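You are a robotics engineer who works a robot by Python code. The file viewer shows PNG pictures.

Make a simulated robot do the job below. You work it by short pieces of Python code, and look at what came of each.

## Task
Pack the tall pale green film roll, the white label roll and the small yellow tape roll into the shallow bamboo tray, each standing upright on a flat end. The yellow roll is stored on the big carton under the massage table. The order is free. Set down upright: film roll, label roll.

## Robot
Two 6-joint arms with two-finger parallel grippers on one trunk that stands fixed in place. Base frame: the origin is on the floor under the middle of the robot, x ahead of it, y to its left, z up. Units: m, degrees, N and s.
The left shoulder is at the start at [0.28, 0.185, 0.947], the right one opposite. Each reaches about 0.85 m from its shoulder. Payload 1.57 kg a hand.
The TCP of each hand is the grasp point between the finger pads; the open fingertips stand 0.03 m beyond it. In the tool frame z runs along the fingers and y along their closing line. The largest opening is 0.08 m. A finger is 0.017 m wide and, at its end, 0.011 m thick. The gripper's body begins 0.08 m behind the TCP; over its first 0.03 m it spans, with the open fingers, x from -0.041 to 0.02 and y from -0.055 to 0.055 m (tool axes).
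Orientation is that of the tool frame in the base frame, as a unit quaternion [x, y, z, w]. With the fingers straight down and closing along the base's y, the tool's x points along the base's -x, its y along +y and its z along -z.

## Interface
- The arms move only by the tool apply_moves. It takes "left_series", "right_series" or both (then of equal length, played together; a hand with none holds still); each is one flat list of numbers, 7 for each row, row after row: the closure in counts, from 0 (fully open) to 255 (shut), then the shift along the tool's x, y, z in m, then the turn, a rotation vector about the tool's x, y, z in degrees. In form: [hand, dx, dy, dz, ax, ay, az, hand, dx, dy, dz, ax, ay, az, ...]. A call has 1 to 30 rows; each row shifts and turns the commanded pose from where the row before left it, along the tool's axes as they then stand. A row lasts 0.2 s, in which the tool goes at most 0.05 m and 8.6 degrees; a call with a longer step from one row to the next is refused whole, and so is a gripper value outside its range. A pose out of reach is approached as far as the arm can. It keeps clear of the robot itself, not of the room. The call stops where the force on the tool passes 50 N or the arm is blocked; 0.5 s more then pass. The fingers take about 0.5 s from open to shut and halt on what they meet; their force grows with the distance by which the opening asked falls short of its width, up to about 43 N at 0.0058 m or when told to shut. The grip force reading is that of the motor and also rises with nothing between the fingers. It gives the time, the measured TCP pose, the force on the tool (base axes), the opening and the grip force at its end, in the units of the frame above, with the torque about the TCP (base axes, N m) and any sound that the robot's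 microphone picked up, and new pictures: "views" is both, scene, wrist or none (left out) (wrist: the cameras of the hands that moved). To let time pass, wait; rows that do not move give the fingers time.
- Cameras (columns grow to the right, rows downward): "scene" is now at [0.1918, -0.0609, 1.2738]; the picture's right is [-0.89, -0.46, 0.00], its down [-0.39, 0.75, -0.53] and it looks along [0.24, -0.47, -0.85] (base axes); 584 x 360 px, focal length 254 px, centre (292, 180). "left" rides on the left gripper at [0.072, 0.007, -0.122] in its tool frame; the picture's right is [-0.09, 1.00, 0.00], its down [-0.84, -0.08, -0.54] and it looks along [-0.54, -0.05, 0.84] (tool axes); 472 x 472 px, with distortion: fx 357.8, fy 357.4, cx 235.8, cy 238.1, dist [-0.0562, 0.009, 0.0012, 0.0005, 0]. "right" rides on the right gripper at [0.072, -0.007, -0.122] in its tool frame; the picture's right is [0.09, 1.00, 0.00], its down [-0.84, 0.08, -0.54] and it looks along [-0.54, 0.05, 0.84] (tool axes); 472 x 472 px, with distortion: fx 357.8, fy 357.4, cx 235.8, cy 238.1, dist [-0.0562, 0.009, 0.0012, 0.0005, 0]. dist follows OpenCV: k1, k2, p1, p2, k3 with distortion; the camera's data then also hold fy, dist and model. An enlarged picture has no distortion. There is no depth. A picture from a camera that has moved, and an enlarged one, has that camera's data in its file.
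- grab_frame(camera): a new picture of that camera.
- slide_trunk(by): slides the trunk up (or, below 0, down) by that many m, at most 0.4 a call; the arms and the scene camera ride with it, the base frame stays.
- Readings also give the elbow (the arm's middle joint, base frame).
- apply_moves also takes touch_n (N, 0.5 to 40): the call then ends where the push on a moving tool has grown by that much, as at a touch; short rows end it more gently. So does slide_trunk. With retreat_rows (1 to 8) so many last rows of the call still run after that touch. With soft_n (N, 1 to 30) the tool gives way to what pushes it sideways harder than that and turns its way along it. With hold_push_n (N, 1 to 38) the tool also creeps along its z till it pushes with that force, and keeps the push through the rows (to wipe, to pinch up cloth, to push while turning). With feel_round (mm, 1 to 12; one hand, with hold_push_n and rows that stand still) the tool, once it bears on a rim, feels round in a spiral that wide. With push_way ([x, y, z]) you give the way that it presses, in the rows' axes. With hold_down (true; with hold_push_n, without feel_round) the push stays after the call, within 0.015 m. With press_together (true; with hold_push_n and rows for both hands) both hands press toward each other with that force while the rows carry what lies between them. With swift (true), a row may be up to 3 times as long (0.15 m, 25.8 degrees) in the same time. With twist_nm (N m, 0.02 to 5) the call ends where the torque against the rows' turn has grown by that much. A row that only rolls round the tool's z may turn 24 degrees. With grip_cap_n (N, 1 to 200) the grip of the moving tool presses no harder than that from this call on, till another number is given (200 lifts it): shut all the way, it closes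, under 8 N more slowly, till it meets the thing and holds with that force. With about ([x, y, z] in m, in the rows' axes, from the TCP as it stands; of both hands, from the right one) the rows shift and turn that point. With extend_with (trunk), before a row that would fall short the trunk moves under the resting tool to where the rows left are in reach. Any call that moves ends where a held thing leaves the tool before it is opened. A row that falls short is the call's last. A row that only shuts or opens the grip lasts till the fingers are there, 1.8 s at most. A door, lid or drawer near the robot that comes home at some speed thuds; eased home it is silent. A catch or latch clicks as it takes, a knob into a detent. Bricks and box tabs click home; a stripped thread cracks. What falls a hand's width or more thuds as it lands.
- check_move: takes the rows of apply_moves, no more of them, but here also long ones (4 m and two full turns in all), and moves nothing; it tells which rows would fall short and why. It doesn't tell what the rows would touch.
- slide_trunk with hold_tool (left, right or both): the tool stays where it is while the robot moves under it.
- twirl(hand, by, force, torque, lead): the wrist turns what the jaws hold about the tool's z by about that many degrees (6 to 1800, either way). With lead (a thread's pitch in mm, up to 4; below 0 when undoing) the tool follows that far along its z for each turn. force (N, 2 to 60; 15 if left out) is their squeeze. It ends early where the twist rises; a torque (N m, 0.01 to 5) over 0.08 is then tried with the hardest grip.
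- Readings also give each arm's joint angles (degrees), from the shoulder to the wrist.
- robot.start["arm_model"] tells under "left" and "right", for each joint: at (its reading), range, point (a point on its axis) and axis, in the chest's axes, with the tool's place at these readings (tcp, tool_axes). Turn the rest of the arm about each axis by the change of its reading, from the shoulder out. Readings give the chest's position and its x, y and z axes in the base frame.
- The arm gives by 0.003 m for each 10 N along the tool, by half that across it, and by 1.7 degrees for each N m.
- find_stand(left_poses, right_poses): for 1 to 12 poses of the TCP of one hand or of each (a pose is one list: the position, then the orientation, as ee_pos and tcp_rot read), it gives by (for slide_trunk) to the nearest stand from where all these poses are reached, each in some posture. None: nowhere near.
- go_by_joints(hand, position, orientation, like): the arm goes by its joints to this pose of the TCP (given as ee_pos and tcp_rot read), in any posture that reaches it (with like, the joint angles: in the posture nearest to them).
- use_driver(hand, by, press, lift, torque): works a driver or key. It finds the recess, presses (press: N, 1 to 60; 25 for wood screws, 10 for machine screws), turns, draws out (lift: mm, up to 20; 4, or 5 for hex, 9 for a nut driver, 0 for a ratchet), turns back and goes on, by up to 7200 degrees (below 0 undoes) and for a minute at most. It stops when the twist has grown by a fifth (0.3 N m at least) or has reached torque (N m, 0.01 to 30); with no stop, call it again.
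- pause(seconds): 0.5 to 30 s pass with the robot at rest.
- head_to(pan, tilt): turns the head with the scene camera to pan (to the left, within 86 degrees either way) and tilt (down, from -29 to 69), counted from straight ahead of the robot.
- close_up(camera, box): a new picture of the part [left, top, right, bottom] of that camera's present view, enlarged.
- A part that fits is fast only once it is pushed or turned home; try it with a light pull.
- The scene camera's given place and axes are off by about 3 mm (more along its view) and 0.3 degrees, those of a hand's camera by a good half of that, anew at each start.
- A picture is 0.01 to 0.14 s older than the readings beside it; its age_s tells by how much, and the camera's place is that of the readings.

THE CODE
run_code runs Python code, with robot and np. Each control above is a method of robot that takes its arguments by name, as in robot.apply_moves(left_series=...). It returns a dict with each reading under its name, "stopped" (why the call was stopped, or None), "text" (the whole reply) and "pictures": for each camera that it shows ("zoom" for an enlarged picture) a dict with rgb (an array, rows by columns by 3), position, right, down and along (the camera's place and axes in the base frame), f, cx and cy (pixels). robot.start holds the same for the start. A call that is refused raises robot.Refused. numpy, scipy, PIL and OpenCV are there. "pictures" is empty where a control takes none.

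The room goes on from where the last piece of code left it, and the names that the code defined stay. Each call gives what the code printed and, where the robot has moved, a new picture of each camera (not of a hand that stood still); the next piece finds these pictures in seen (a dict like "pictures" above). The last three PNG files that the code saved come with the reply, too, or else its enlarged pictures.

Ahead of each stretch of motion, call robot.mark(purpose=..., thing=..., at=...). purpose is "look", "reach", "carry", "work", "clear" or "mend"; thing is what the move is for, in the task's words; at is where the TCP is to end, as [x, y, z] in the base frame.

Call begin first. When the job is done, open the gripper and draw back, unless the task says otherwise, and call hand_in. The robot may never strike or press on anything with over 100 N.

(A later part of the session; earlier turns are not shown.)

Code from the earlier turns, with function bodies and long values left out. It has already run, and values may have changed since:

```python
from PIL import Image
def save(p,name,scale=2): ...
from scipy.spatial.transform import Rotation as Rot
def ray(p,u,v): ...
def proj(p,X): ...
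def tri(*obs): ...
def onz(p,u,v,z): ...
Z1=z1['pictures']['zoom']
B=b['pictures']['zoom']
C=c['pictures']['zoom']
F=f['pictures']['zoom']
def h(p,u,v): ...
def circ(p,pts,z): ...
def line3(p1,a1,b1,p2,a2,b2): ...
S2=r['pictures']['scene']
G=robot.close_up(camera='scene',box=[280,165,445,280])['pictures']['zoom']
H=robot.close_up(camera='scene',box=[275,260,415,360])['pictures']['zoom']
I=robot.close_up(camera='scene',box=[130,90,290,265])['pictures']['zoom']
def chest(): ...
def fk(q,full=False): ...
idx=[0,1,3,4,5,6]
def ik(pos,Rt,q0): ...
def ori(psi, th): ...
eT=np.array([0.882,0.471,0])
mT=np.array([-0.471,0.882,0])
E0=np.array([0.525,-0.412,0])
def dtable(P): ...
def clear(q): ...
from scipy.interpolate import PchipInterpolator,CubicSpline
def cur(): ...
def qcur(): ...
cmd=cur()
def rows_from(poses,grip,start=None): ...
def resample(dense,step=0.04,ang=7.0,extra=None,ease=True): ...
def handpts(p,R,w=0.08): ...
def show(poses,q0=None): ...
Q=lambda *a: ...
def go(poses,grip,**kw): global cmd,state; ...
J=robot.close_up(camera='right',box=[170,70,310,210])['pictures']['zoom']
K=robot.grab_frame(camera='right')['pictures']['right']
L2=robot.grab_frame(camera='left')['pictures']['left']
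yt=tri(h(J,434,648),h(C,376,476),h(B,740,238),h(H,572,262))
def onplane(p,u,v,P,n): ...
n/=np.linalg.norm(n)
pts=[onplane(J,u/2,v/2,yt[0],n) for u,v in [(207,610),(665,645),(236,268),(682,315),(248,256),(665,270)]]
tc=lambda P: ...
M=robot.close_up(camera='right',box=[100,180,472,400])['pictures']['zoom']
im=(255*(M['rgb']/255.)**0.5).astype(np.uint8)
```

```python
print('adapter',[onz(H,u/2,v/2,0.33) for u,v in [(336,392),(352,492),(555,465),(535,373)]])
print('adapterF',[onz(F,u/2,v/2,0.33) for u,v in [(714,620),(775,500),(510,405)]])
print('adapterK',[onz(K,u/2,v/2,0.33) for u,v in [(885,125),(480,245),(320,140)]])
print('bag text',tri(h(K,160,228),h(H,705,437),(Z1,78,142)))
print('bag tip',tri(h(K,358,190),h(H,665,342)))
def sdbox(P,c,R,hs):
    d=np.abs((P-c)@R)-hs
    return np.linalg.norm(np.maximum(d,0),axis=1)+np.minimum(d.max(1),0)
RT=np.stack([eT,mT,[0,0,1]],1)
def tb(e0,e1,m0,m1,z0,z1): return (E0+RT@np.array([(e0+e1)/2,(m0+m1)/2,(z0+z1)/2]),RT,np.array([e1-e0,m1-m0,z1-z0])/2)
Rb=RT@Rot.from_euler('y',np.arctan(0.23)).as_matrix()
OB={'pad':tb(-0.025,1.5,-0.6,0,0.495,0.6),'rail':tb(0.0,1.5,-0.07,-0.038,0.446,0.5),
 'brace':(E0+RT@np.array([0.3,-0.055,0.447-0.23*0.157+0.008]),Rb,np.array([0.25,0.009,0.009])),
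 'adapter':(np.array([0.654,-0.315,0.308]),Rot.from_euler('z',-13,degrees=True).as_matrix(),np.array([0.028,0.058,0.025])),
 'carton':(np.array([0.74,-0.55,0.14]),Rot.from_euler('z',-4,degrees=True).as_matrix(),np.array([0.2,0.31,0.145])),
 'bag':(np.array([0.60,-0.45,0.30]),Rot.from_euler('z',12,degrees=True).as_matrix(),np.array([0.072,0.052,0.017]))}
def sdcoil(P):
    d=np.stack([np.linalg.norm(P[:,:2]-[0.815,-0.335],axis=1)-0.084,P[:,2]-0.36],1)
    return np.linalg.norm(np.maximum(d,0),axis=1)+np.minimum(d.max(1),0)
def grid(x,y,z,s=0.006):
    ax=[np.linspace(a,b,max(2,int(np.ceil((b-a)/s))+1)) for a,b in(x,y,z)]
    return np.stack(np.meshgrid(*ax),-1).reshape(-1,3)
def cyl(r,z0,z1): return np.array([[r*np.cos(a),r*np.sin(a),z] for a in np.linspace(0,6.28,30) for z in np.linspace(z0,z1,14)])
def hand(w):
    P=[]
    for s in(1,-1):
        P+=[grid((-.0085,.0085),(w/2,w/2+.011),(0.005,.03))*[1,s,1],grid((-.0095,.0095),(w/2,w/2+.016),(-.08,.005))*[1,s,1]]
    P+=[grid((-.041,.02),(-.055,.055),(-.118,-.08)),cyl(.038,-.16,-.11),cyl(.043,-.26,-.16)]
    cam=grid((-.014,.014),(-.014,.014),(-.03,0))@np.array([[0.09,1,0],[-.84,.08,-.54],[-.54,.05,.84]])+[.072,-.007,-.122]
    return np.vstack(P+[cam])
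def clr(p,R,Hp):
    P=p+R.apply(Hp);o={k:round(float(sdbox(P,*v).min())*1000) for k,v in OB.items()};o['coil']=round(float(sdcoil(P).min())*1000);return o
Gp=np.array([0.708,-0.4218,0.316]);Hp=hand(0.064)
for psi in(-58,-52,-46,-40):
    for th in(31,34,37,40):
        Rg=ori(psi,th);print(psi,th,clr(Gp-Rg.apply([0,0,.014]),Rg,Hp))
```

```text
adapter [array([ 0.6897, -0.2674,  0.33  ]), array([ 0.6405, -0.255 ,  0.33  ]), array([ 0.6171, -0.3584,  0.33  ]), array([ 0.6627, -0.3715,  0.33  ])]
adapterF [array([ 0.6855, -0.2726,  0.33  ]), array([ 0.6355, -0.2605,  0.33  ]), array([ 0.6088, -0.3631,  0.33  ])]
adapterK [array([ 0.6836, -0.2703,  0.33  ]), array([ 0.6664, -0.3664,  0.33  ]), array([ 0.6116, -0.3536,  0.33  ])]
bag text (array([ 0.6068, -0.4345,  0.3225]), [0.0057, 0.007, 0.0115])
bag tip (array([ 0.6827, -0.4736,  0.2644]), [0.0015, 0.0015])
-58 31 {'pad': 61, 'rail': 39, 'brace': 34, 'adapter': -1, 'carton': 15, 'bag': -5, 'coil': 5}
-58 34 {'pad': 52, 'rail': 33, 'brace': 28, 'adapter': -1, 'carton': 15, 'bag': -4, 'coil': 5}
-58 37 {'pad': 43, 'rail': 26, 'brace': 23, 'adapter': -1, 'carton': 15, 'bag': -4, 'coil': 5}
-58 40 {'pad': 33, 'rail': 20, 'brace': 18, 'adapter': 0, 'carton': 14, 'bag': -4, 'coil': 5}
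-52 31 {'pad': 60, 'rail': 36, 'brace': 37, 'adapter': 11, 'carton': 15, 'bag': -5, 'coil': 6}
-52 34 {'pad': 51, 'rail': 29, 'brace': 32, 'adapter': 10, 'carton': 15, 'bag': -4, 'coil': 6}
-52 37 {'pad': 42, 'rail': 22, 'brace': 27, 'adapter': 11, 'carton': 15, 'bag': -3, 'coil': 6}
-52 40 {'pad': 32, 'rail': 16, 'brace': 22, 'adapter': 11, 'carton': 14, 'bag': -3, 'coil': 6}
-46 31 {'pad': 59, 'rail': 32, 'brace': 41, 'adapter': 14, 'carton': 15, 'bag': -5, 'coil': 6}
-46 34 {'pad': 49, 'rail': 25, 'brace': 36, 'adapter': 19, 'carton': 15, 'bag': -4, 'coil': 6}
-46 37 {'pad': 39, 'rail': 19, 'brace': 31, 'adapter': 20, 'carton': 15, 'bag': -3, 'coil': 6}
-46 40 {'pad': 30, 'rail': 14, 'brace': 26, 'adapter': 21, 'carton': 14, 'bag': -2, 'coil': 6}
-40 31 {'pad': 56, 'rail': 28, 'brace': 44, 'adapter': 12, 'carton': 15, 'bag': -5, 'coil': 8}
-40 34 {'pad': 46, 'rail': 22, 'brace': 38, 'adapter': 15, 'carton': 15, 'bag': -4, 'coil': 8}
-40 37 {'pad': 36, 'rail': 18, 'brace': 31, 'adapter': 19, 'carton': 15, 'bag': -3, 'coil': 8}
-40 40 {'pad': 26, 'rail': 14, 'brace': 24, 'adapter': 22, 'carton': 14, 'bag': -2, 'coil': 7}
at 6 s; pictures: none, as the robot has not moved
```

```python
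OB['bag']=(np.array([0.595,-0.45,0.30]),Rot.from_euler('z',14,degrees=True).as_matrix(),np.array([0.064,0.05,0.017]))
Rg=ori(-46,34);Tg=Gp-Rg.apply([0,0,.014])
def path(keys,ts=None,n=120):
    ks=np.array([[*p,psi,th] for p,psi,th in keys])
    if ts is None: ts=np.r_[0,np.cumsum(np.linalg.norm(np.diff(ks[:,:3],axis=0),axis=1))]
    v=PchipInterpolator(ts,ks)(np.linspace(ts[0],ts[-1],n))
    return [(x[:3],ori(x[3],x[4])) for x in v]
mid=Tg-Rg.apply([0,0,0.05])+[0,0,0.003]
pin=resample(path([(cmd[0],-54,40),(Tg-Rg.apply([0,0,0.085])+[0.002,0.002,0.004],-49,36),(mid,-46,34)]),0.015,3)
for p,R in pin: print(p.round(3),clr(p,R,Hp))
show(pin+[(Tg,Rg)])
print(robot.check_move(right_series=rows_from(pin+[(Tg,Rg)],50))['text'])
hb=np.array([-np.cos(np.radians(46)),np.sin(np.radians(46)),0]);up=np.array([0,0,1.])
Yp=Rg.inv().apply(cyl(0.0255,0.285,0.331)+[Gp[0],Gp[1],0]-Tg)
keys=[(Tg,-46,34),(Tg+hb*0.008+up*0.014,-46,33),(Tg+hb*0.022+up*0.04,-47,29),(Tg+hb*0.04+up*0.063,-48,26),(Tg+hb*0.09+up*0.072,-50,28),(Tg+hb*0.14+up*0.08+eT*0.015,-50,32)]
for p,R in resample(path(keys),0.015,3): print(p.round(3),clr(p,R,hand(0.05)),'roll',clr(p,R,Yp)['adapter'],clr(p,R,Yp)['rail'])
```

```text
[ 0.642 -0.336  0.391] {'pad': 45, 'rail': 60, 'brace': 66, 'adapter': 33, 'carton': 81, 'bag': 51, 'coil': 42}
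[ 0.645 -0.345  0.386] {'pad': 41, 'rail': 57, 'brace': 65, 'adapter': 28, 'carton': 76, 'bag': 44, 'coil': 37}
[ 0.65  -0.356  0.379] {'pad': 39, 'rail': 55, 'brace': 63, 'adapter': 24, 'carton': 69, 'bag': 37, 'coil': 31}
[ 0.656 -0.366  0.371] {'pad': 39, 'rail': 44, 'brace': 53, 'adapter': 24, 'carton': 62, 'bag': 30, 'coil': 26}
[ 0.663 -0.375  0.363] {'pad': 39, 'rail': 32, 'brace': 44, 'adapter': 23, 'carton': 54, 'bag': 22, 'coil': 21}
[ 0.669 -0.381  0.357] {'pad': 41, 'rail': 26, 'brace': 40, 'adapter': 22, 'carton': 48, 'bag': 16, 'coil': 18}
[ 0.671 -0.384  0.355] {'pad': 42, 'rail': 24, 'brace': 39, 'adapter': 22, 'carton': 46, 'bag': 14, 'coil': 17}
[ 0.642 -0.336  0.391] [  2. 106.  91.  43. -62.  14.] 0.0 [0.173 0.088] hand 0.045 elb [ 0.59 -0.2   0.82]
[ 0.645 -0.345  0.386] [  5. 108.  89.  40. -64.  13.] 0.0 [0.163 0.087] hand 0.041 elb [ 0.58 -0.21  0.81]
[ 0.65  -0.356  0.379] [  7. 110.  85.  37. -65.  11.] 0.0 [0.152 0.087] hand 0.04 elb [ 0.57 -0.22  0.8 ]
[ 0.656 -0.366  0.371] [ 10. 112.  82.  34. -66.   9.] 0.0 [0.14  0.087] hand 0.04 elb [ 0.57 -0.24  0.79]
[ 0.663 -0.375  0.363] [ 12. 113.  78.  31. -65.   7.] 0.0 [0.13  0.088] hand 0.04 elb [ 0.56 -0.24  0.78]
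[ 0.669 -0.381  0.357] [ 13. 115.  75.  30. -64.   6.] 0.0 [0.124 0.089] hand 0.043 elb [ 0.56 -0.25  0.78]
[ 0.671 -0.384  0.355] [ 14. 115.  74.  29. -64.   5.] 0.0 [0.122 0.09 ] hand 0.045 elb [ 0.55 -0.25  0.77]
[ 0.7   -0.413  0.324] [ 18. 123.  55.  29. -54.  -2.] 0.0 [0.097 0.092] hand 0.076 elb [ 0.52 -0.26  0.74]
right hand would fall short: row 8 (row 8: the arm would meet the robot's body; short by 0.017 m and 0.0 degrees; the last pose is in reach with the trunk moved by -0.05 m; with extend_with the robot looks for a place from which the rows are in reach)
[ 0.698 -0.411  0.329] {'pad': 47, 'rail': 23, 'brace': 34, 'adapter': 19, 'carton': 20, 'bag': 8, 'coil': 14} roll 31 110
[ 0.694 -0.407  0.339] {'pad': 45, 'rail': 19, 'brace': 31, 'adapter': 23, 'carton': 30, 'bag': 13, 'coil': 15} roll 26 100
[ 0.689 -0.403  0.352] {'pad': 47, 'rail': 15, 'brace': 29, 'adapter': 30, 'carton': 44, 'bag': 22, 'coil': 17} roll 20 87
[ 0.685 -0.398  0.364] {'pad': 38, 'rail': 12, 'brace': 27, 'adapter': 36, 'carton': 57, 'bag': 29, 'coil': 19} roll 15 73
[ 0.679 -0.392  0.376] {'pad': 32, 'rail': 20, 'brace': 30, 'adapter': 43, 'carton': 65, 'bag': 40, 'coil': 21} roll 10 60
[ 0.673 -0.385  0.387] {'pad': 30, 'rail': 31, 'brace': 39, 'adapter': 47, 'carton': 72, 'bag': 49, 'coil': 26} roll 13 48
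[ 0.663 -0.376  0.39 ] {'pad': 32, 'rail': 38, 'brace': 42, 'adapter': 45, 'carton': 77, 'bag': 53, 'coil': 33} roll 17 43
[ 0.652 -0.366  0.393] {'pad': 36, 'rail': 43, 'brace': 47, 'adapter': 41, 'carton': 82, 'bag': 55, 'coil': 41} roll 19 42
[ 0.643 -0.355  0.395] {'pad': 43, 'rail': 47, 'brace': 53, 'adapter': 40, 'carton': 87, 'bag': 56, 'coil': 49} roll 21 40
[ 0.634 -0.344  0.397] {'pad': 53, 'rail': 52, 'brace': 58, 'adapter': 42, 'carton': 90, 'bag': 59, 'coil': 57} roll 24 40
[ 0.627 -0.332  0.399] {'pad': 63, 'rail': 59, 'brace': 66, 'adapter': 44, 'carton': 92, 'bag': 64, 'coil': 64} roll 26 44
[ 0.621 -0.319  0.402] {'pad': 74, 'rail': 65, 'brace': 75, 'adapter': 46, 'carton': 94, 'bag': 72, 'coil': 72} roll 29 52
[ 0.617 -0.31   0.403] {'pad': 82, 'rail': 70, 'brace': 81, 'adapter': 47, 'carton': 95, 'bag': 78, 'coil': 77} roll 31 59
[ 0.616 -0.306  0.404] {'pad': 86, 'rail': 73, 'brace': 84, 'adapter': 48, 'carton': 96, 'bag': 81, 'coil': 79} roll 32 62
at 6 s; pictures: scene
```

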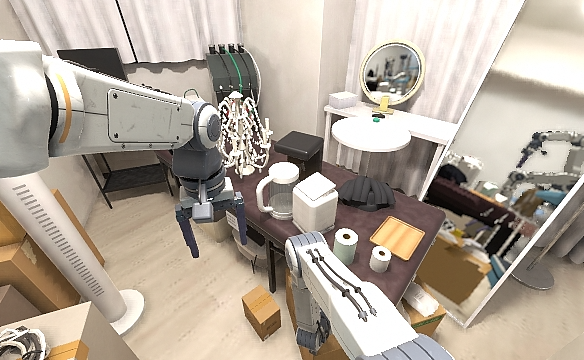

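```python
robot.mark(purpose='reach',thing='small yellow tape roll',at=[float(x) for x in Tg])
r=robot.slide_trunk(by=-0.05,hold_tool='right');state=dict(r);print(r['stopped'],r['right_ee_pos'],r['chest position'],r['right_joint angles'],r['right_force'])
print(cmd[0])
chk=robot.check_move(right_series=rows_from(pin+[(Tg,Rg)],48));print(chk['text'])
if r['stopped'] is None and 'every row' in chk['text'] and np.linalg.norm(cur()[0]-cmd[0])<0.005:
    r=go(pin,48)
```

```text
None [0.6401, -0.3318, 0.3957] [0.2815, 0.0001, 0.8971] [1.6, 96.2, 0.0, 103.2, 42.8, -63.1, 17.0] [-0.2, -0.3, 0.5]
[ 0.64044596 -0.33080386  0.39364181]
every row is in reach
t: 9.7
left_ee_pos: [0.6002, -0.0123, 0.8914]
left_tcp_rot: [0.0, 1.0, 0.001, 0.0]
left_force: [0.3, -0.3, 0.3]
left_torque: [0.0, 0.0, 0.01]
left_grip_width: 0.0799
left_grip_force: 0.0
left_joint angles: [-31.6, 11.2, 0.0, 105.0, 0.0, 63.8, 31.6]
left_elbow: [0.3629, 0.1319, 1.2128]
right_ee_pos: [0.6717, -0.3815, 0.356]
right_tcp_rot: [0.345, 0.813, -0.185, 0.432]
right_force: [0.0, -0.1, -0.1]
right_torque: [0.0, -0.03, 0.0]
right_grip_width: 0.0649
right_grip_force: 0.0
right_joint angles: [13.5, 106.1, 0.0, 87.9, 28.8, -68.1, 7.9]
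right_elbow: [0.5747, -0.2581, 0.7726]
right joints allow a turn about the tool's z of: [160.0, -180.0]
trunk travel left (down, up): [-0.492, 0.498]
chest position: [0.2815, 0.0001, 0.8971]
chest axes: [[1.0, 0.0, -0.0001], [0.0, 1.0, 0.0], [0.0001, 0.0, 1.0]]
head pan, tilt: [-19.9, 34.9]
err [0.0006 0.0021 0.0012] [-0.13  0.09 -0.07]
at 10 s; pictures: scene, right, left
```

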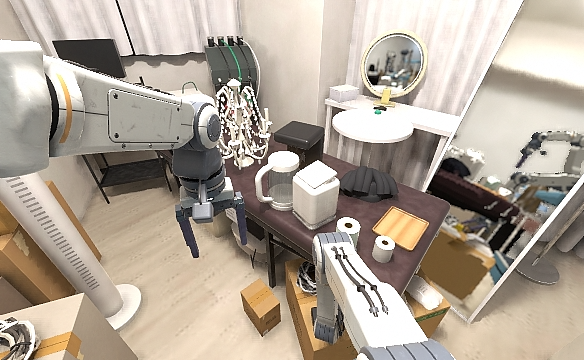

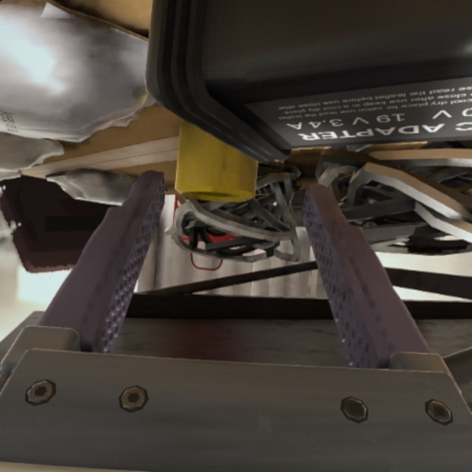

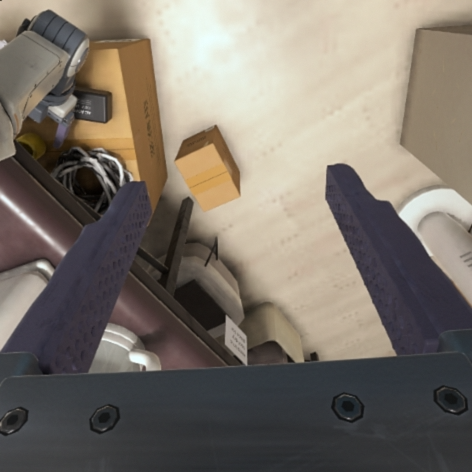

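```python
x=robot.close_up(camera='right',box=[130,90,350,310]);N=x['pictures']['zoom']
print(x.keys())
p,R=cur()
print(N['position'],R.inv().apply(N['position']-p))
from PIL import ImageDraw
def overlay(P,pts,name,gam=0.7):
    im=Image.fromarray((255*(P['rgb']/255.)**gam).astype(np.uint8));im=im.resize((im.width*2,im.height*2),Image.LANCZOS);dr=ImageDraw.Draw(im)
    for u,v in proj(P,pts)*2: dr.ellipse([u-2,v-2,u+2,v+2],fill='red')
    im.save(name)
ring=lambda c,r,z,n=24:np.array([[c[0]+r*np.cos(a),c[1]+r*np.sin(a),z] for a in np.linspace(0,2*np.pi,n,endpoint=False)])
tips=p+R.apply([[x_,y_,0.03] for x_ in(-.0085,.0085) for y_ in(-.03245,.03245)])
overlay(N,np.vstack([ring(Gp,0.0253,0.329),tips]),'n.png')
O=robot.close_up(camera='left',box=[0,70,130,200])['pictures']['zoom'];save(O,'o.png')
print(R.inv().apply(Gp-p))
```

```text
dict_keys(['stopped', 'text', '2.11 times; it has an f, cx and cy of its own', 'pictures'])
[ 0.5689 -0.2855  0.3634] [ 0.07235011 -0.00745626 -0.12061702]
[ 0.00289482 -0.00170598  0.06730891]
at 10 s; pictures: n.png, o.png
```

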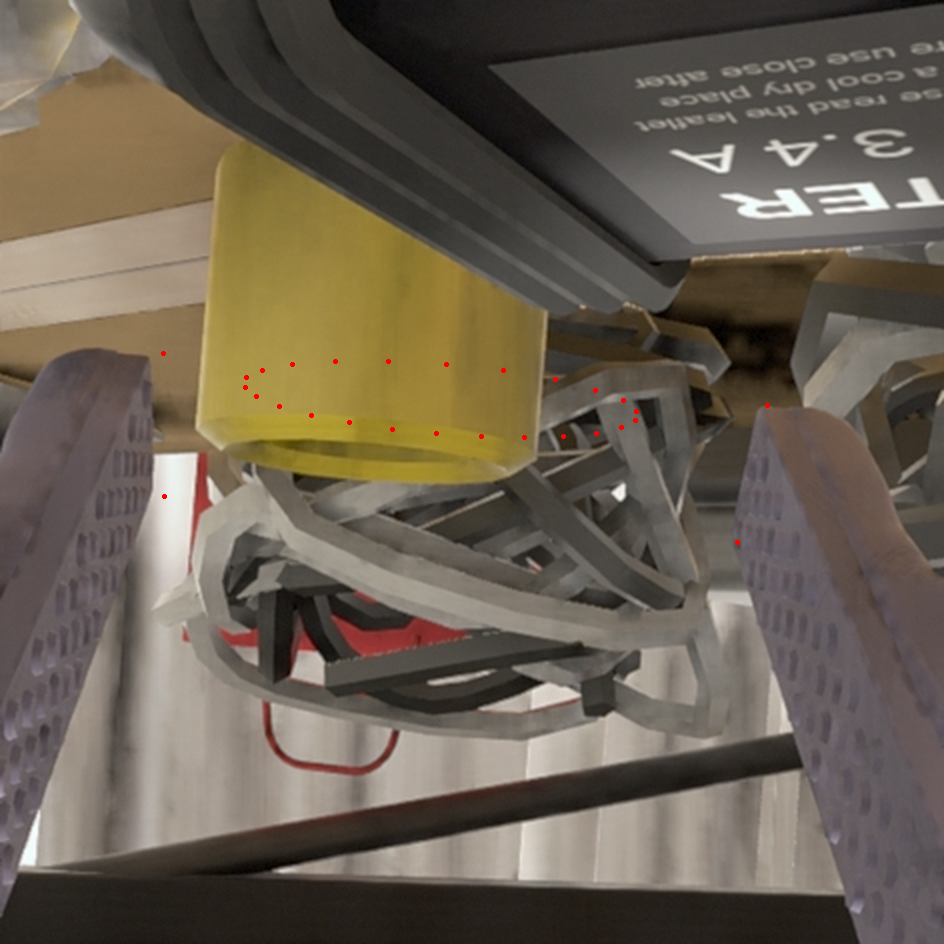

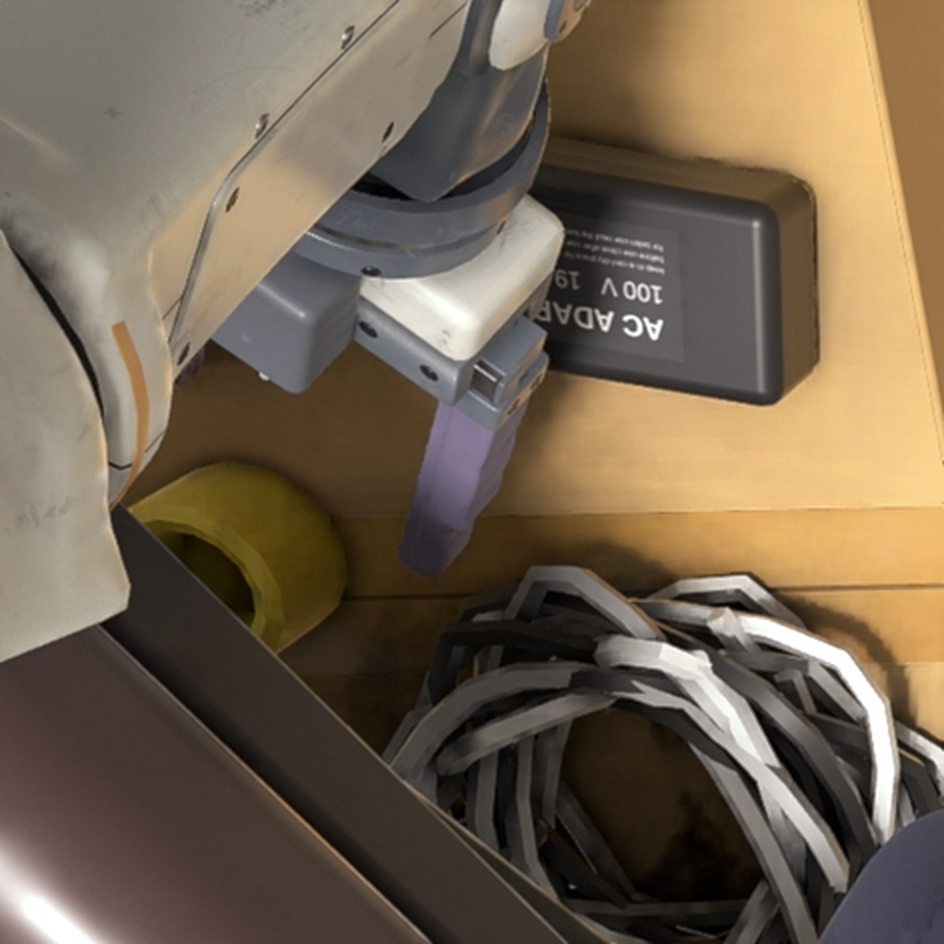

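```python
N2=robot.close_up(camera='right',box=[130,90,350,310])['pictures']['zoom']
O2=robot.close_up(camera='left',box=[0,70,130,200])['pictures']['zoom']
def sil(P,l,r_,D):
    o,d1=ray(P,l[0]/2,l[1]/2);_,d2=ray(P,r_[0]/2,r_[1]/2)
    a1=np.arctan2(d1[1],d1[0]);a2=np.arctan2(d2[1],d2[0]);dist=D/2/np.sin(abs(a1-a2)/2);a=(a1+a2)/2
    zz=o[2]+dist*np.mean([d[2]/np.hypot(d[0],d[1]) for d in(d1,d2)])
    return np.array([o[0]+dist*np.cos(a),o[1]+dist*np.sin(a),zz]).round(4)
print('old',sil(J,(207,610),(665,645),0.0504),'new',sil(N,(197,425),(537,457),0.0504))
print('old base',circ(C,[(420,308),(470,315),(525,348),(570,405),(585,460),(575,510)],0.288))
print('new base',circ(O,[(222,462),(262,466),(305,492),(335,530),(347,565),(340,603)],0.288))
print('adapter',onz(Z1,275,212,0.33),onz(O,775/2,404/2,0.33),'coil',onz(C,745/2,528/2,0.32),onz(O,533/2,567/2,0.32))
Yn=sil(N,(197,425),(537,457),0.0504)
overlay(N2,ring(Yn,0.0252,Yn[2]),'n.png');overlay(O2,np.vstack([ring(Yn,0.0252,0.329),ring(Yn,0.0252,0.288),tips]),'o.png')
print(tc(Yn))
```

```text
old [ 0.7081 -0.422   0.3288] new [ 0.722  -0.45    0.3304]
old base [ 0.7092 -0.4272  0.027 ]
new base [ 0.7193 -0.4511  0.0263]
adapter [ 0.6848 -0.269   0.33  ] [ 0.6824 -0.2666  0.33  ] coil [ 0.7269 -0.3563  0.32  ] [ 0.7234 -0.3537  0.32  ]
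[ 0.156 -0.126  0.33 ]
at 10 s; pictures: n.png, o.png
```

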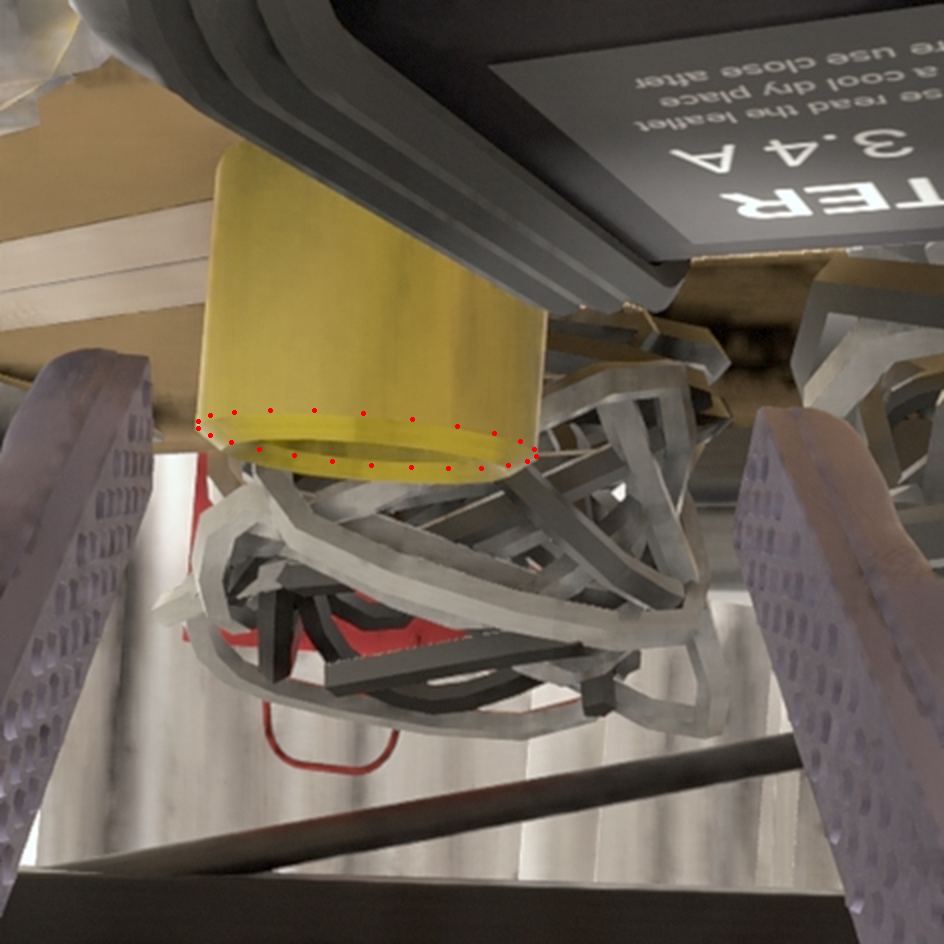

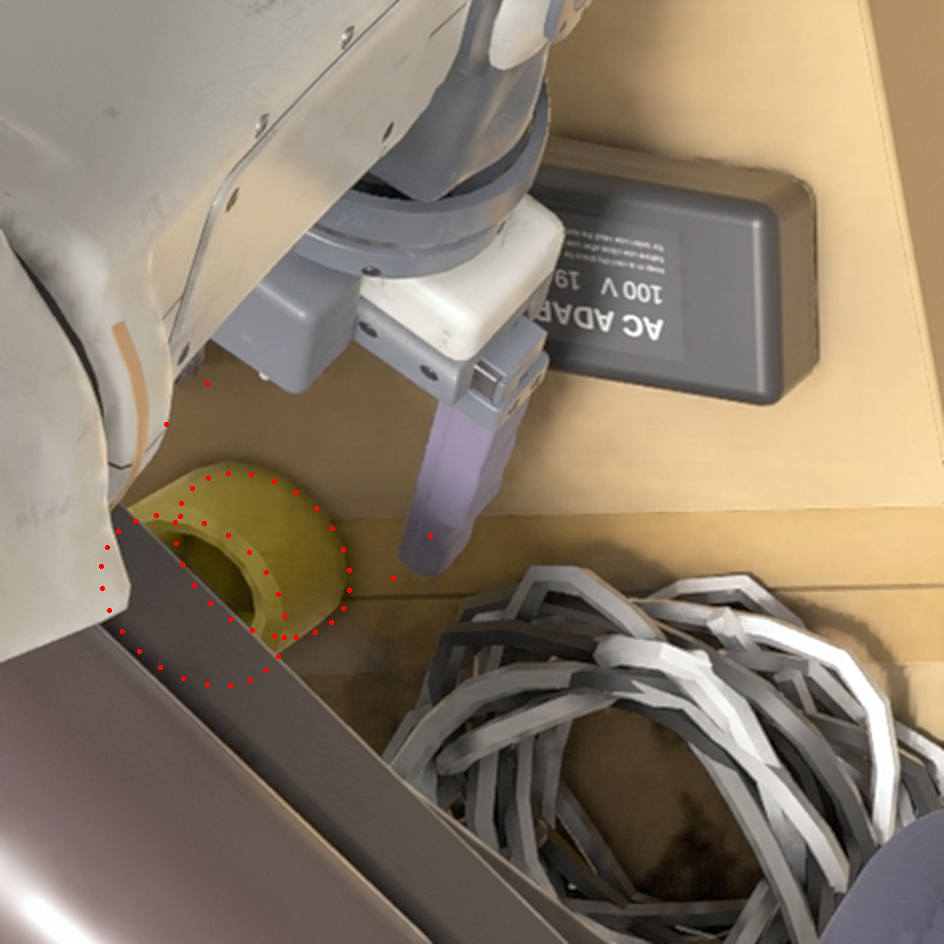

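```python
def hand(w):
    P=[]
    for s in(1,-1):
        P+=[grid((-.0085,.0085),(w/2,w/2+.011),(0.005,.03))*[1,s,1],grid((-.0095,.0095),(w/2,w/2+.016),(-.08,.005))*[1,s,1]]
    P+=[grid((-.022,.02),(-.055,.055),(-.118,-.08)),grid((-.041,.0),(-.03,.03),(-.118,-.08)),cyl(.038,-.16,-.11),cyl(.043,-.26,-.16)]
    cam=grid((-.014,.014),(-.014,.014),(-.03,0))@np.array([[0.09,1,0],[-.84,.08,-.54],[-.54,.05,.84]])+[.072,-.007,-.122]
    return np.vstack(P+[cam])
Hp=hand(0.065)
Gp=np.array([0.7215,-0.4495,0.316])
for psi in(-46,-42,-38,-34,-30):
    for th in(29,32,35):
        Rg=ori(psi,th);T_=Gp-Rg.apply([0,0,.014]);q,_=ik(T_,Rg,qcur());print(psi,th,clr(T_,Rg,Hp),clear(q)[1],q[idx].round())
overlay(O2,p+R.apply([[-.041,y_,z_] for y_ in(0,0.01,0.02,0.03) for z_ in(-.08,-.11)]+[[x_,.05,-.11] for x_ in(-.02,.02)]),'o.png')
```

```text
-46 29 {'pad': 49, 'rail': 30, 'brace': 32, 'adapter': 2, 'carton': 16, 'bag': 5, 'coil': 14} 0.075 [ 21. 116.  64.  25. -61.   0.]
-46 32 {'pad': 39, 'rail': 23, 'brace': 26, 'adapter': 1, 'carton': 15, 'bag': 6, 'coil': 14} 0.069 [ 22. 113.  67.  24. -58.   0.]
-46 35 {'pad': 28, 'rail': 16, 'brace': 19, 'adapter': 1, 'carton': 15, 'bag': 6, 'coil': 14} 0.063 [ 22. 111.  69.  24. -55.   0.]
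-42 29 {'pad': 48, 'rail': 30, 'brace': 34, 'adapter': 7, 'carton': 16, 'bag': 5, 'coil': 15} 0.068 [ 24. 115.  66.  18. -62.   0.]
-42 32 {'pad': 37, 'rail': 22, 'brace': 27, 'adapter': 7, 'carton': 15, 'bag': 6, 'coil': 15} 0.062 [ 24. 113.  68.  18. -59.   0.]
-42 35 {'pad': 26, 'rail': 14, 'brace': 20, 'adapter': 7, 'carton': 15, 'bag': 7, 'coil': 15} 0.056 [ 24. 111.  70.  17. -56.   0.]
-38 29 {'pad': 45, 'rail': 28, 'brace': 35, 'adapter': 11, 'carton': 16, 'bag': 5, 'coil': 16} 0.061 [ 26. 115.  67.  12. -63.   0.]
-38 32 {'pad': 34, 'rail': 20, 'brace': 28, 'adapter': 13, 'carton': 15, 'bag': 6, 'coil': 15} 0.055 [ 26. 113.  69.  11. -60.   0.]
-38 35 {'pad': 23, 'rail': 12, 'brace': 21, 'adapter': 12, 'carton': 15, 'bag': 7, 'coil': 15} 0.05 [ 27. 111.  71.  11. -57.   0.]
-34 29 {'pad': 42, 'rail': 25, 'brace': 35, 'adapter': 11, 'carton': 16, 'bag': 6, 'coil': 16} 0.053 [ 29. 115.  67.   5. -63.   0.]
-34 32 {'pad': 31, 'rail': 16, 'brace': 29, 'adapter': 16, 'carton': 15, 'bag': 7, 'coil': 16} 0.048 [ 29. 113.  69.   5. -60.   0.]
-34 35 {'pad': 19, 'rail': 9, 'brace': 21, 'adapter': 17, 'carton': 15, 'bag': 8, 'coil': 16} 0.043 [ 29. 111.  71.   5. -57.   0.]
-30 29 {'pad': 38, 'rail': 20, 'brace': 36, 'adapter': 11, 'carton': 16, 'bag': 6, 'coil': 17} 0.046 [ 32. 115.  67.  -2. -64.  -0.]
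-30 32 {'pad': 27, 'rail': 11, 'brace': 27, 'adapter': 16, 'carton': 15, 'bag': 7, 'coil': 17} 0.041 [ 32. 113.  69.  -2. -60.  -0.]
-30 35 {'pad': 15, 'rail': 4, 'brace': 18, 'adapter': 21, 'carton': 15, 'bag': 9, 'coil': 17} 0.036 [ 32. 111.  71.  -2. -57.  -0.]
at 10 s; pictures: o.png
```

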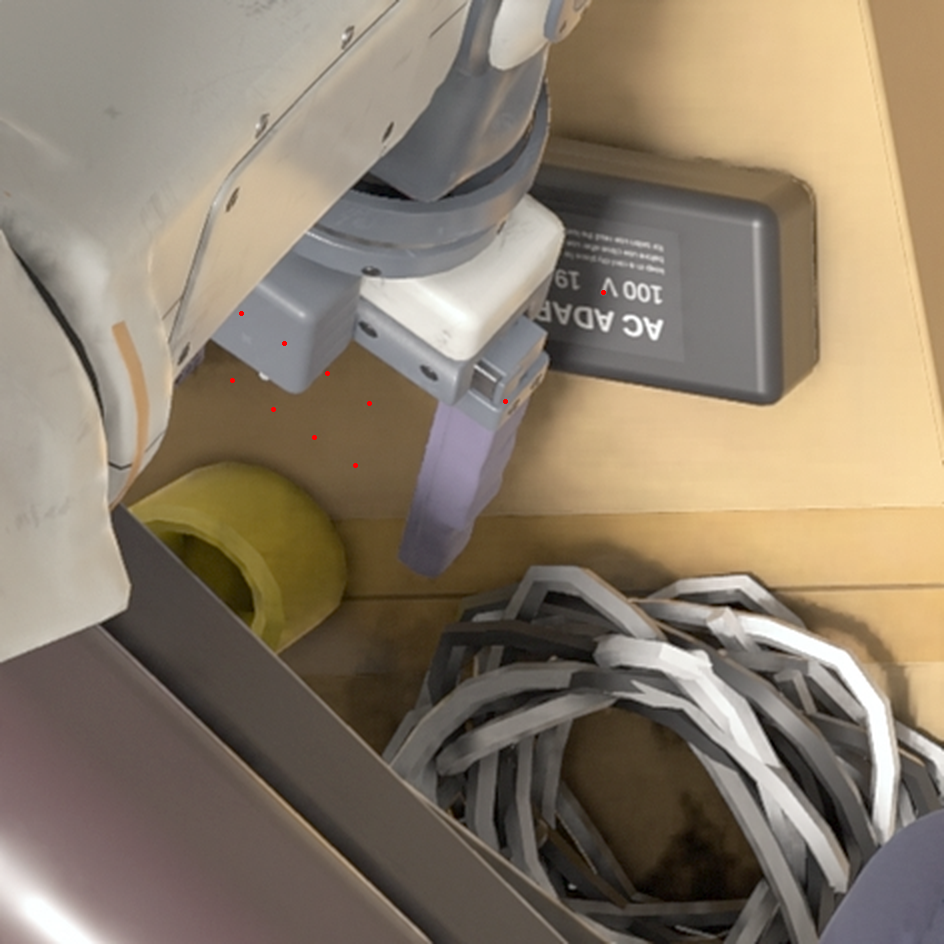

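```python
K2=robot.grab_frame(camera='right')['pictures']['right']
print('cord corner',tri(h(K,317,130),(K2,146,85)),'far',tri(h(K,475,246),(K2,268,162)))
Gp=np.array([0.7215,-0.4495,0.318]);Rg=ori(-42,30);Tg=Gp-Rg.apply([0,0,.016]);print(Tg,Tg+Rg.apply([.072,-.007,-.122]))
pre2=Tg-Rg.apply([0,0,0.03])+[0,0,0.001]
dense=path([(cmd[0],-46,34),(pre2,-42.5,30.5),(Tg,-42,30)])
pin=resample(dense,0.01,2)
for p_,R_ in pin: print(p_.round(3),clr(p_,R_,Hp),R_.inv().apply(Gp-p_).round(4))
show(pin[-3:])
print(robot.check_move(right_series=rows_from(pin,48))['text'])
```

```text
cord corner (array([ 0.6093, -0.3525,  0.3298]), [0.001, 0.001]) far (array([ 0.6588, -0.3585,  0.3354]), [0.0002, 0.0002])
[ 0.71120268 -0.44022825  0.326     ] [ 0.60124851 -0.35064451  0.32464617]
[ 0.672 -0.387  0.354] {'pad': 44, 'rail': 28, 'brace': 39, 'adapter': 22, 'carton': 46, 'bag': 14, 'coil': 16} [-0.0135 -0.0085  0.0858]
[ 0.675 -0.394  0.353] {'pad': 45, 'rail': 23, 'brace': 35, 'adapter': 24, 'carton': 45, 'bag': 13, 'coil': 17} [-0.0097 -0.0065  0.0795]
[ 0.679 -0.402  0.351] {'pad': 47, 'rail': 20, 'brace': 32, 'adapter': 25, 'carton': 43, 'bag': 11, 'coil': 18} [-0.0059 -0.0043  0.0711]
[ 0.683 -0.41   0.348] {'pad': 43, 'rail': 18, 'brace': 30, 'adapter': 25, 'carton': 40, 'bag': 10, 'coil': 19} [-0.0029 -0.0023  0.0623]
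[ 0.688 -0.418  0.345] {'pad': 41, 'rail': 17, 'brace': 29, 'adapter': 26, 'carton': 37, 'bag': 10, 'coil': 18} [-0.0007 -0.0007  0.0533]
[ 0.693 -0.425  0.341] {'pad': 40, 'rail': 16, 'brace': 28, 'adapter': 26, 'carton': 33, 'bag': 11, 'coil': 18} [0.0008 0.0006 0.0441]
[ 0.699 -0.431  0.337] {'pad': 40, 'rail': 16, 'brace': 28, 'adapter': 23, 'carton': 29, 'bag': 9, 'coil': 17} [0.0012 0.0011 0.0347]
[ 0.705 -0.436  0.331] {'pad': 41, 'rail': 20, 'brace': 29, 'adapter': 16, 'carton': 24, 'bag': 7, 'coil': 16} [0.0009 0.0009 0.0253]
[ 0.709 -0.439  0.328] {'pad': 42, 'rail': 24, 'brace': 29, 'adapter': 11, 'carton': 20, 'bag': 7, 'coil': 15} [0.0003 0.0003 0.0188]
[ 0.711 -0.44   0.326] {'pad': 42, 'rail': 25, 'brace': 30, 'adapter': 9, 'carton': 19, 'bag': 7, 'coil': 15} [ 0.    -0.     0.016]
[ 0.705 -0.436  0.331] [ 23. 113.  71.  18. -64.   1.] 0.0 [0.069 0.084] hand 0.073 elb [ 0.55 -0.3   0.74]
[ 0.709 -0.439  0.328] [ 24. 114.  69.  18. -62.   1.] 0.0 [0.067 0.085] hand 0.077 elb [ 0.54 -0.3   0.73]
[ 0.711 -0.44   0.326] [ 24. 114.  68.  18. -62.   1.] 0.0 [0.066 0.085] hand 0.078 elb [ 0.54 -0.3   0.73]
every row is in reach
at 10 s; pictures: scene
```

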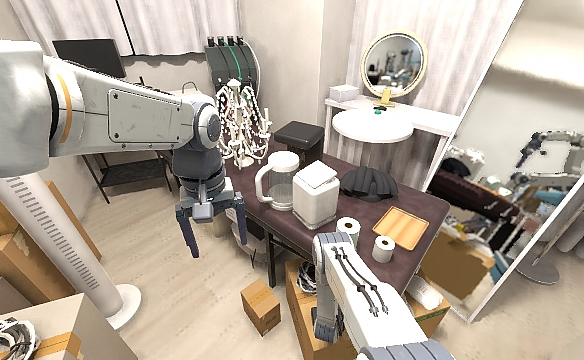

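```python
O3=robot.close_up(camera='left',box=[0,0,170,170])['pictures']['zoom']
_,_,pts=fk(qcur(),True)
ax_=np.array([pts[5]+(pts[4]-pts[5])*t for t in np.linspace(0,1,5)]);print(ax_.round(3))
overlay(O3,ax_,'o.png',1)
S3=robot.close_up(camera='scene',box=[270,220,450,360])['pictures']['zoom'];overlay(S3,ax_,'s.png',1)
def linedist(P,u,v,a,b):
    o,d=ray(P,u/2,v/2);e=(b-a)/np.linalg.norm(b-a);n=np.cross(d,e);n/=np.linalg.norm(n)
    t=np.linalg.lstsq(np.stack([d,-e],1),a-o,rcond=None)[0][1]
    return round(float((o-a)@n),4),round(float(t),3),n.round(2)
AL=robot.start['arm_model']['left'];c0=np.array(robot.start['chest position'])
a_,b_=np.array(AL['point'][5])+c0,np.array(AL['point'][4])+c0
for uv in [(430,243),(200,250),(0,270),(460,36),(360,0)]: print(uv,linedist(I,*uv,a_,b_))
for uv in [(100,310),(100,112),(215,150)]: print(uv,linedist(S2,*uv,a_,b_))
```

```text
[[ 0.544 -0.248  0.481]
 [ 0.555 -0.251  0.529]
 [ 0.567 -0.253  0.577]
 [ 0.579 -0.256  0.625]
 [ 0.59  -0.259  0.673]]
(430, 243) (-0.0293, 0.046, array([ 0.44, -0.12,  0.89]))
(200, 250) (-0.029, 0.125, array([ 0.44, -0.12,  0.89]))
(0, 270) (-0.0313, 0.169, array([ 0.44, -0.11,  0.89]))
(460, 36) (0.0324, 0.036, array([ 0.28, -0.38,  0.88]))
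(360, 0) (0.0344, 0.079, array([ 0.27, -0.39,  0.88]))
(100, 310) (-0.0303, 0.181, array([ 0.44, -0.12,  0.89]))
(100, 112) (0.0368, 0.179, array([ 0.26, -0.4 ,  0.88]))
(215, 150) (0.0354, 0.136, array([ 0.27, -0.39,  0.88]))
at 10 s; pictures: o.png, s.png
```

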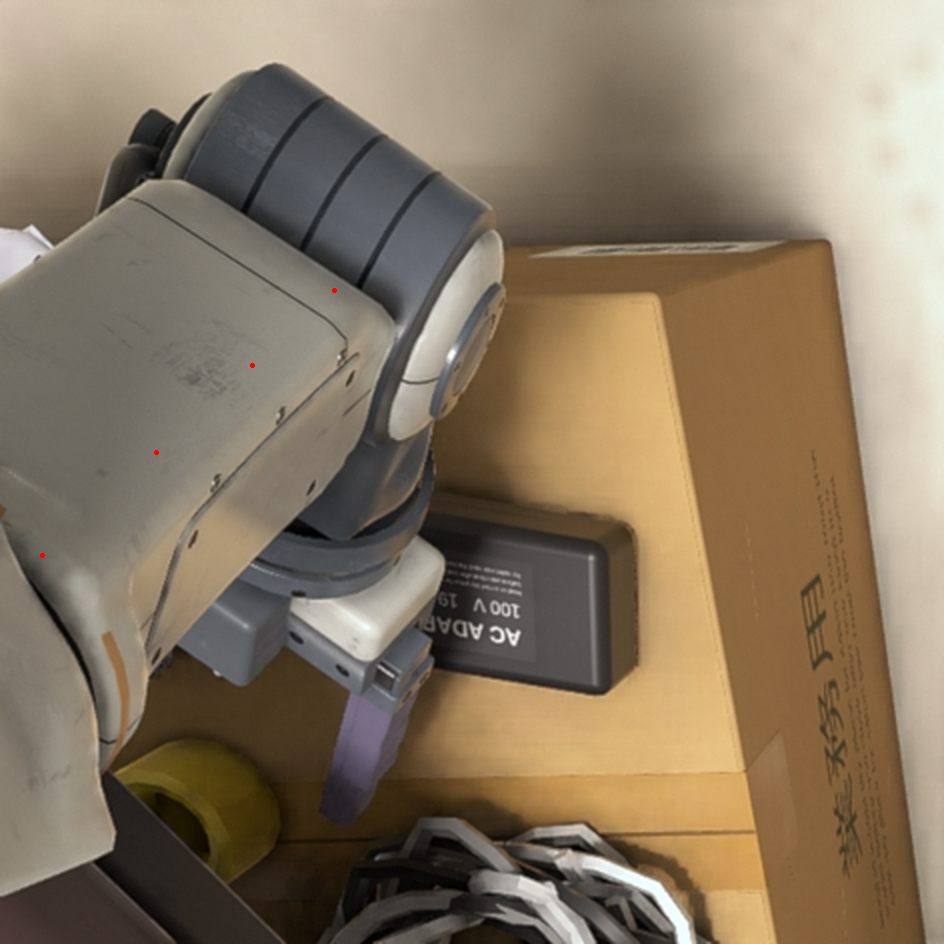

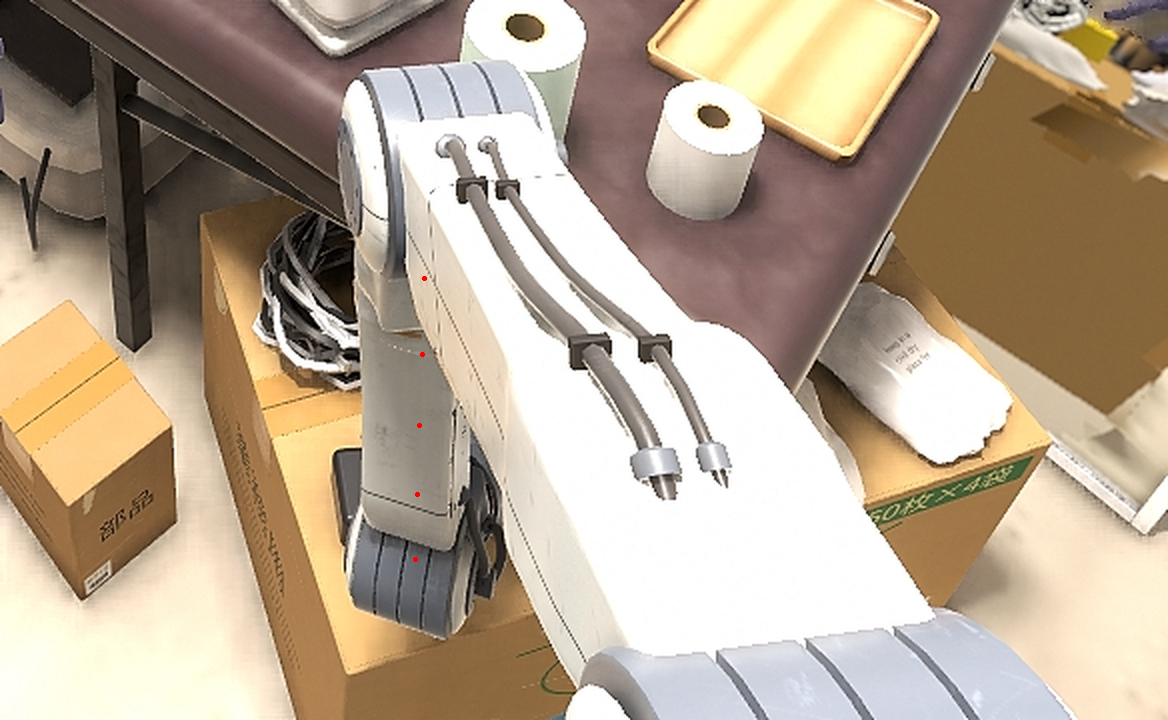

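```python
OB['adapter']=(np.array([0.649,-0.314,0.309]),Rot.from_euler('z',-13,degrees=True).as_matrix(),np.array([0.030,0.056,0.025]))
OB['plug']=(np.array([0.636,-0.372,0.308]),Rot.from_euler('z',-13,degrees=True).as_matrix(),np.array([0.006,0.012,0.006]))
Rg=ori(-36,29.5);Tg=Gp-Rg.apply([0,0,.016]);print(Tg,Tg+Rg.apply([.072,-.007,-.122]))
pre2=Tg-Rg.apply([0,0,0.03])+[0,0,0.002]
dense=path([(cmd[0],-46,34),(pre2+[-0.0005,0.0007,0],-37,30),(Tg,-36,29.5)])
pin=resample(dense,0.01,2)
Hc=Hp[-216:]
for p_,R_ in pin: print(p_.round(3),clr(p_,R_,Hp),'cam-bag',clr(p_,R_,Hc)['bag'],R_.inv().apply(Gp-p_).round(4))
show(pin[-5:])
print(robot.check_move(right_series=rows_from(pin,48))['text'])
```

```text
[ 0.71023388 -0.44131468  0.32587878] [ 0.59153192 -0.36372514  0.32328884]
[ 0.672 -0.386  0.355] {'pad': 44, 'rail': 28, 'brace': 40, 'adapter': 23, 'carton': 46, 'bag': 14, 'plug': 39, 'coil': 17} cam-bag 108 [-0.014  -0.009   0.0868]
[ 0.673 -0.392  0.354] {'pad': 44, 'rail': 24, 'brace': 36, 'adapter': 23, 'carton': 45, 'bag': 13, 'plug': 42, 'coil': 18} cam-bag 100 [-0.011  -0.0079  0.0825]
[ 0.675 -0.399  0.353] {'pad': 45, 'rail': 20, 'brace': 33, 'adapter': 24, 'carton': 44, 'bag': 12, 'plug': 46, 'coil': 19} cam-bag 90 [-0.0077 -0.0064  0.0766]
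[ 0.677 -0.406  0.351] {'pad': 44, 'rail': 18, 'brace': 31, 'adapter': 24, 'carton': 43, 'bag': 11, 'plug': 50, 'coil': 20} cam-bag 78 [-0.0046 -0.0047  0.0699]
[ 0.681 -0.413  0.348] {'pad': 40, 'rail': 16, 'brace': 30, 'adapter': 24, 'carton': 40, 'bag': 11, 'plug': 53, 'coil': 21} cam-bag 66 [-0.0019 -0.0028  0.0619]
[ 0.686 -0.421  0.345] {'pad': 39, 'rail': 14, 'brace': 30, 'adapter': 23, 'carton': 37, 'bag': 11, 'plug': 53, 'coil': 21} cam-bag 54 [ 0.0001 -0.0007  0.0531]
[ 0.691 -0.428  0.341] {'pad': 38, 'rail': 13, 'brace': 29, 'adapter': 23, 'carton': 34, 'bag': 11, 'plug': 50, 'coil': 22} cam-bag 44 [0.0013 0.0011 0.044 ]
[ 0.697 -0.433  0.336] {'pad': 38, 'rail': 16, 'brace': 30, 'adapter': 23, 'carton': 29, 'bag': 9, 'plug': 45, 'coil': 21} cam-bag 36 [0.0014 0.0017 0.0347]
[ 0.703 -0.438  0.331] {'pad': 39, 'rail': 21, 'brace': 31, 'adapter': 17, 'carton': 24, 'bag': 7, 'plug': 40, 'coil': 18} cam-bag 29 [0.001  0.0012 0.0253]
[ 0.708 -0.44   0.328] {'pad': 40, 'rail': 23, 'brace': 32, 'adapter': 12, 'carton': 20, 'bag': 7, 'plug': 36, 'coil': 17} cam-bag 25 [0.0003 0.0005 0.0188]
[ 0.71  -0.441  0.326] {'pad': 40, 'rail': 24, 'brace': 32, 'adapter': 10, 'carton': 19, 'bag': 7, 'plug': 34, 'coil': 16} cam-bag 24 [0.    0.    0.016]
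[ 0.691 -0.428  0.341] [ 26. 111.  78.  10. -69.   2.] 0.0 [0.065 0.081] hand 0.064 elb [ 0.54 -0.32  0.75]
[ 0.697 -0.433  0.336] [ 27. 112.  75.   9. -67.   1.] 0.0 [0.06  0.081] hand 0.068 elb [ 0.54 -0.32  0.74]
[ 0.703 -0.438  0.331] [ 28. 113.  72.   8. -66.   1.] 0.0 [0.058 0.082] hand 0.074 elb [ 0.54 -0.32  0.74]
[ 0.708 -0.44   0.328] [ 28. 114.  70.   8. -64.   1.] 0.0 [0.056 0.083] hand 0.078 elb [ 0.53 -0.32  0.73]
[ 0.71  -0.441  0.326] [ 28. 114.  69.   8. -63.   0.] 0.0 [0.056 0.083] hand 0.079 elb [ 0.53 -0.32  0.73]
every row is in reach
at 10 s; pictures: scene
```

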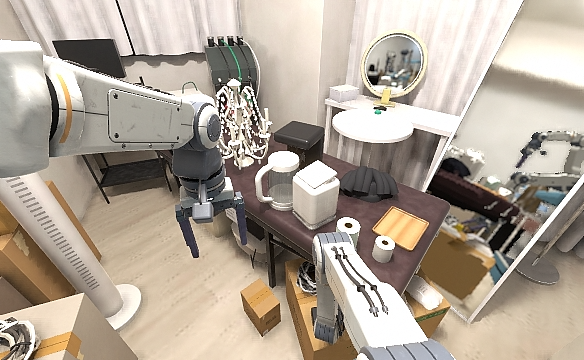

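```python
robot.mark(purpose='reach',thing='small yellow tape roll',at=[float(x) for x in Tg])
r=go(pin,38,touch_n=4)
N=robot.close_up(camera='right',box=[110,60,370,320])['pictures']['zoom']
overlay(N,np.vstack([ring(Gp,0.0252,0.33),ring(Gp,0.0252,0.29)]),'n.png')
```

```text
t: 13.6
left_ee_pos: [0.6002, -0.0123, 0.8914]
left_tcp_rot: [0.0, 1.0, 0.001, 0.0]
left_force: [-0.3, 0.5, 0.3]
left_torque: [0.01, -0.01, 0.04]
left_grip_width: 0.0799
left_grip_force: 0.1
left_joint angles: [-31.6, 11.2, 0.0, 105.0, 0.0, 63.8, 31.6]
left_elbow: [0.3629, 0.1319, 1.2128]
right_ee_pos: [0.711, -0.4417, 0.3269]
right_tcp_rot: [0.268, 0.821, -0.157, 0.479]
right_force: [0.5, 0.0, -0.4]
right_torque: [-0.01, 0.02, -0.01]
right_grip_width: 0.0679
right_grip_force: 0.1
right_joint angles: [27.6, 114.3, 0.0, 68.4, 8.3, -63.3, 0.4]
right_elbow: [0.5316, -0.316, 0.7326]
right joints allow a turn about the tool's z of: [170.0, -170.0]
trunk travel left (down, up): [-0.492, 0.498]
chest position: [0.2815, -0.0, 0.8971]
chest axes: [[1.0, 0.0, -0.0001], [0.0, 1.0, 0.0001], [0.0001, -0.0001, 1.0]]
head pan, tilt: [-19.9, 34.9]
err [ 0.0008 -0.0004  0.001 ] [-0.07  0.   -0.19]
at 14 s; pictures: scene, right, n.png
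```

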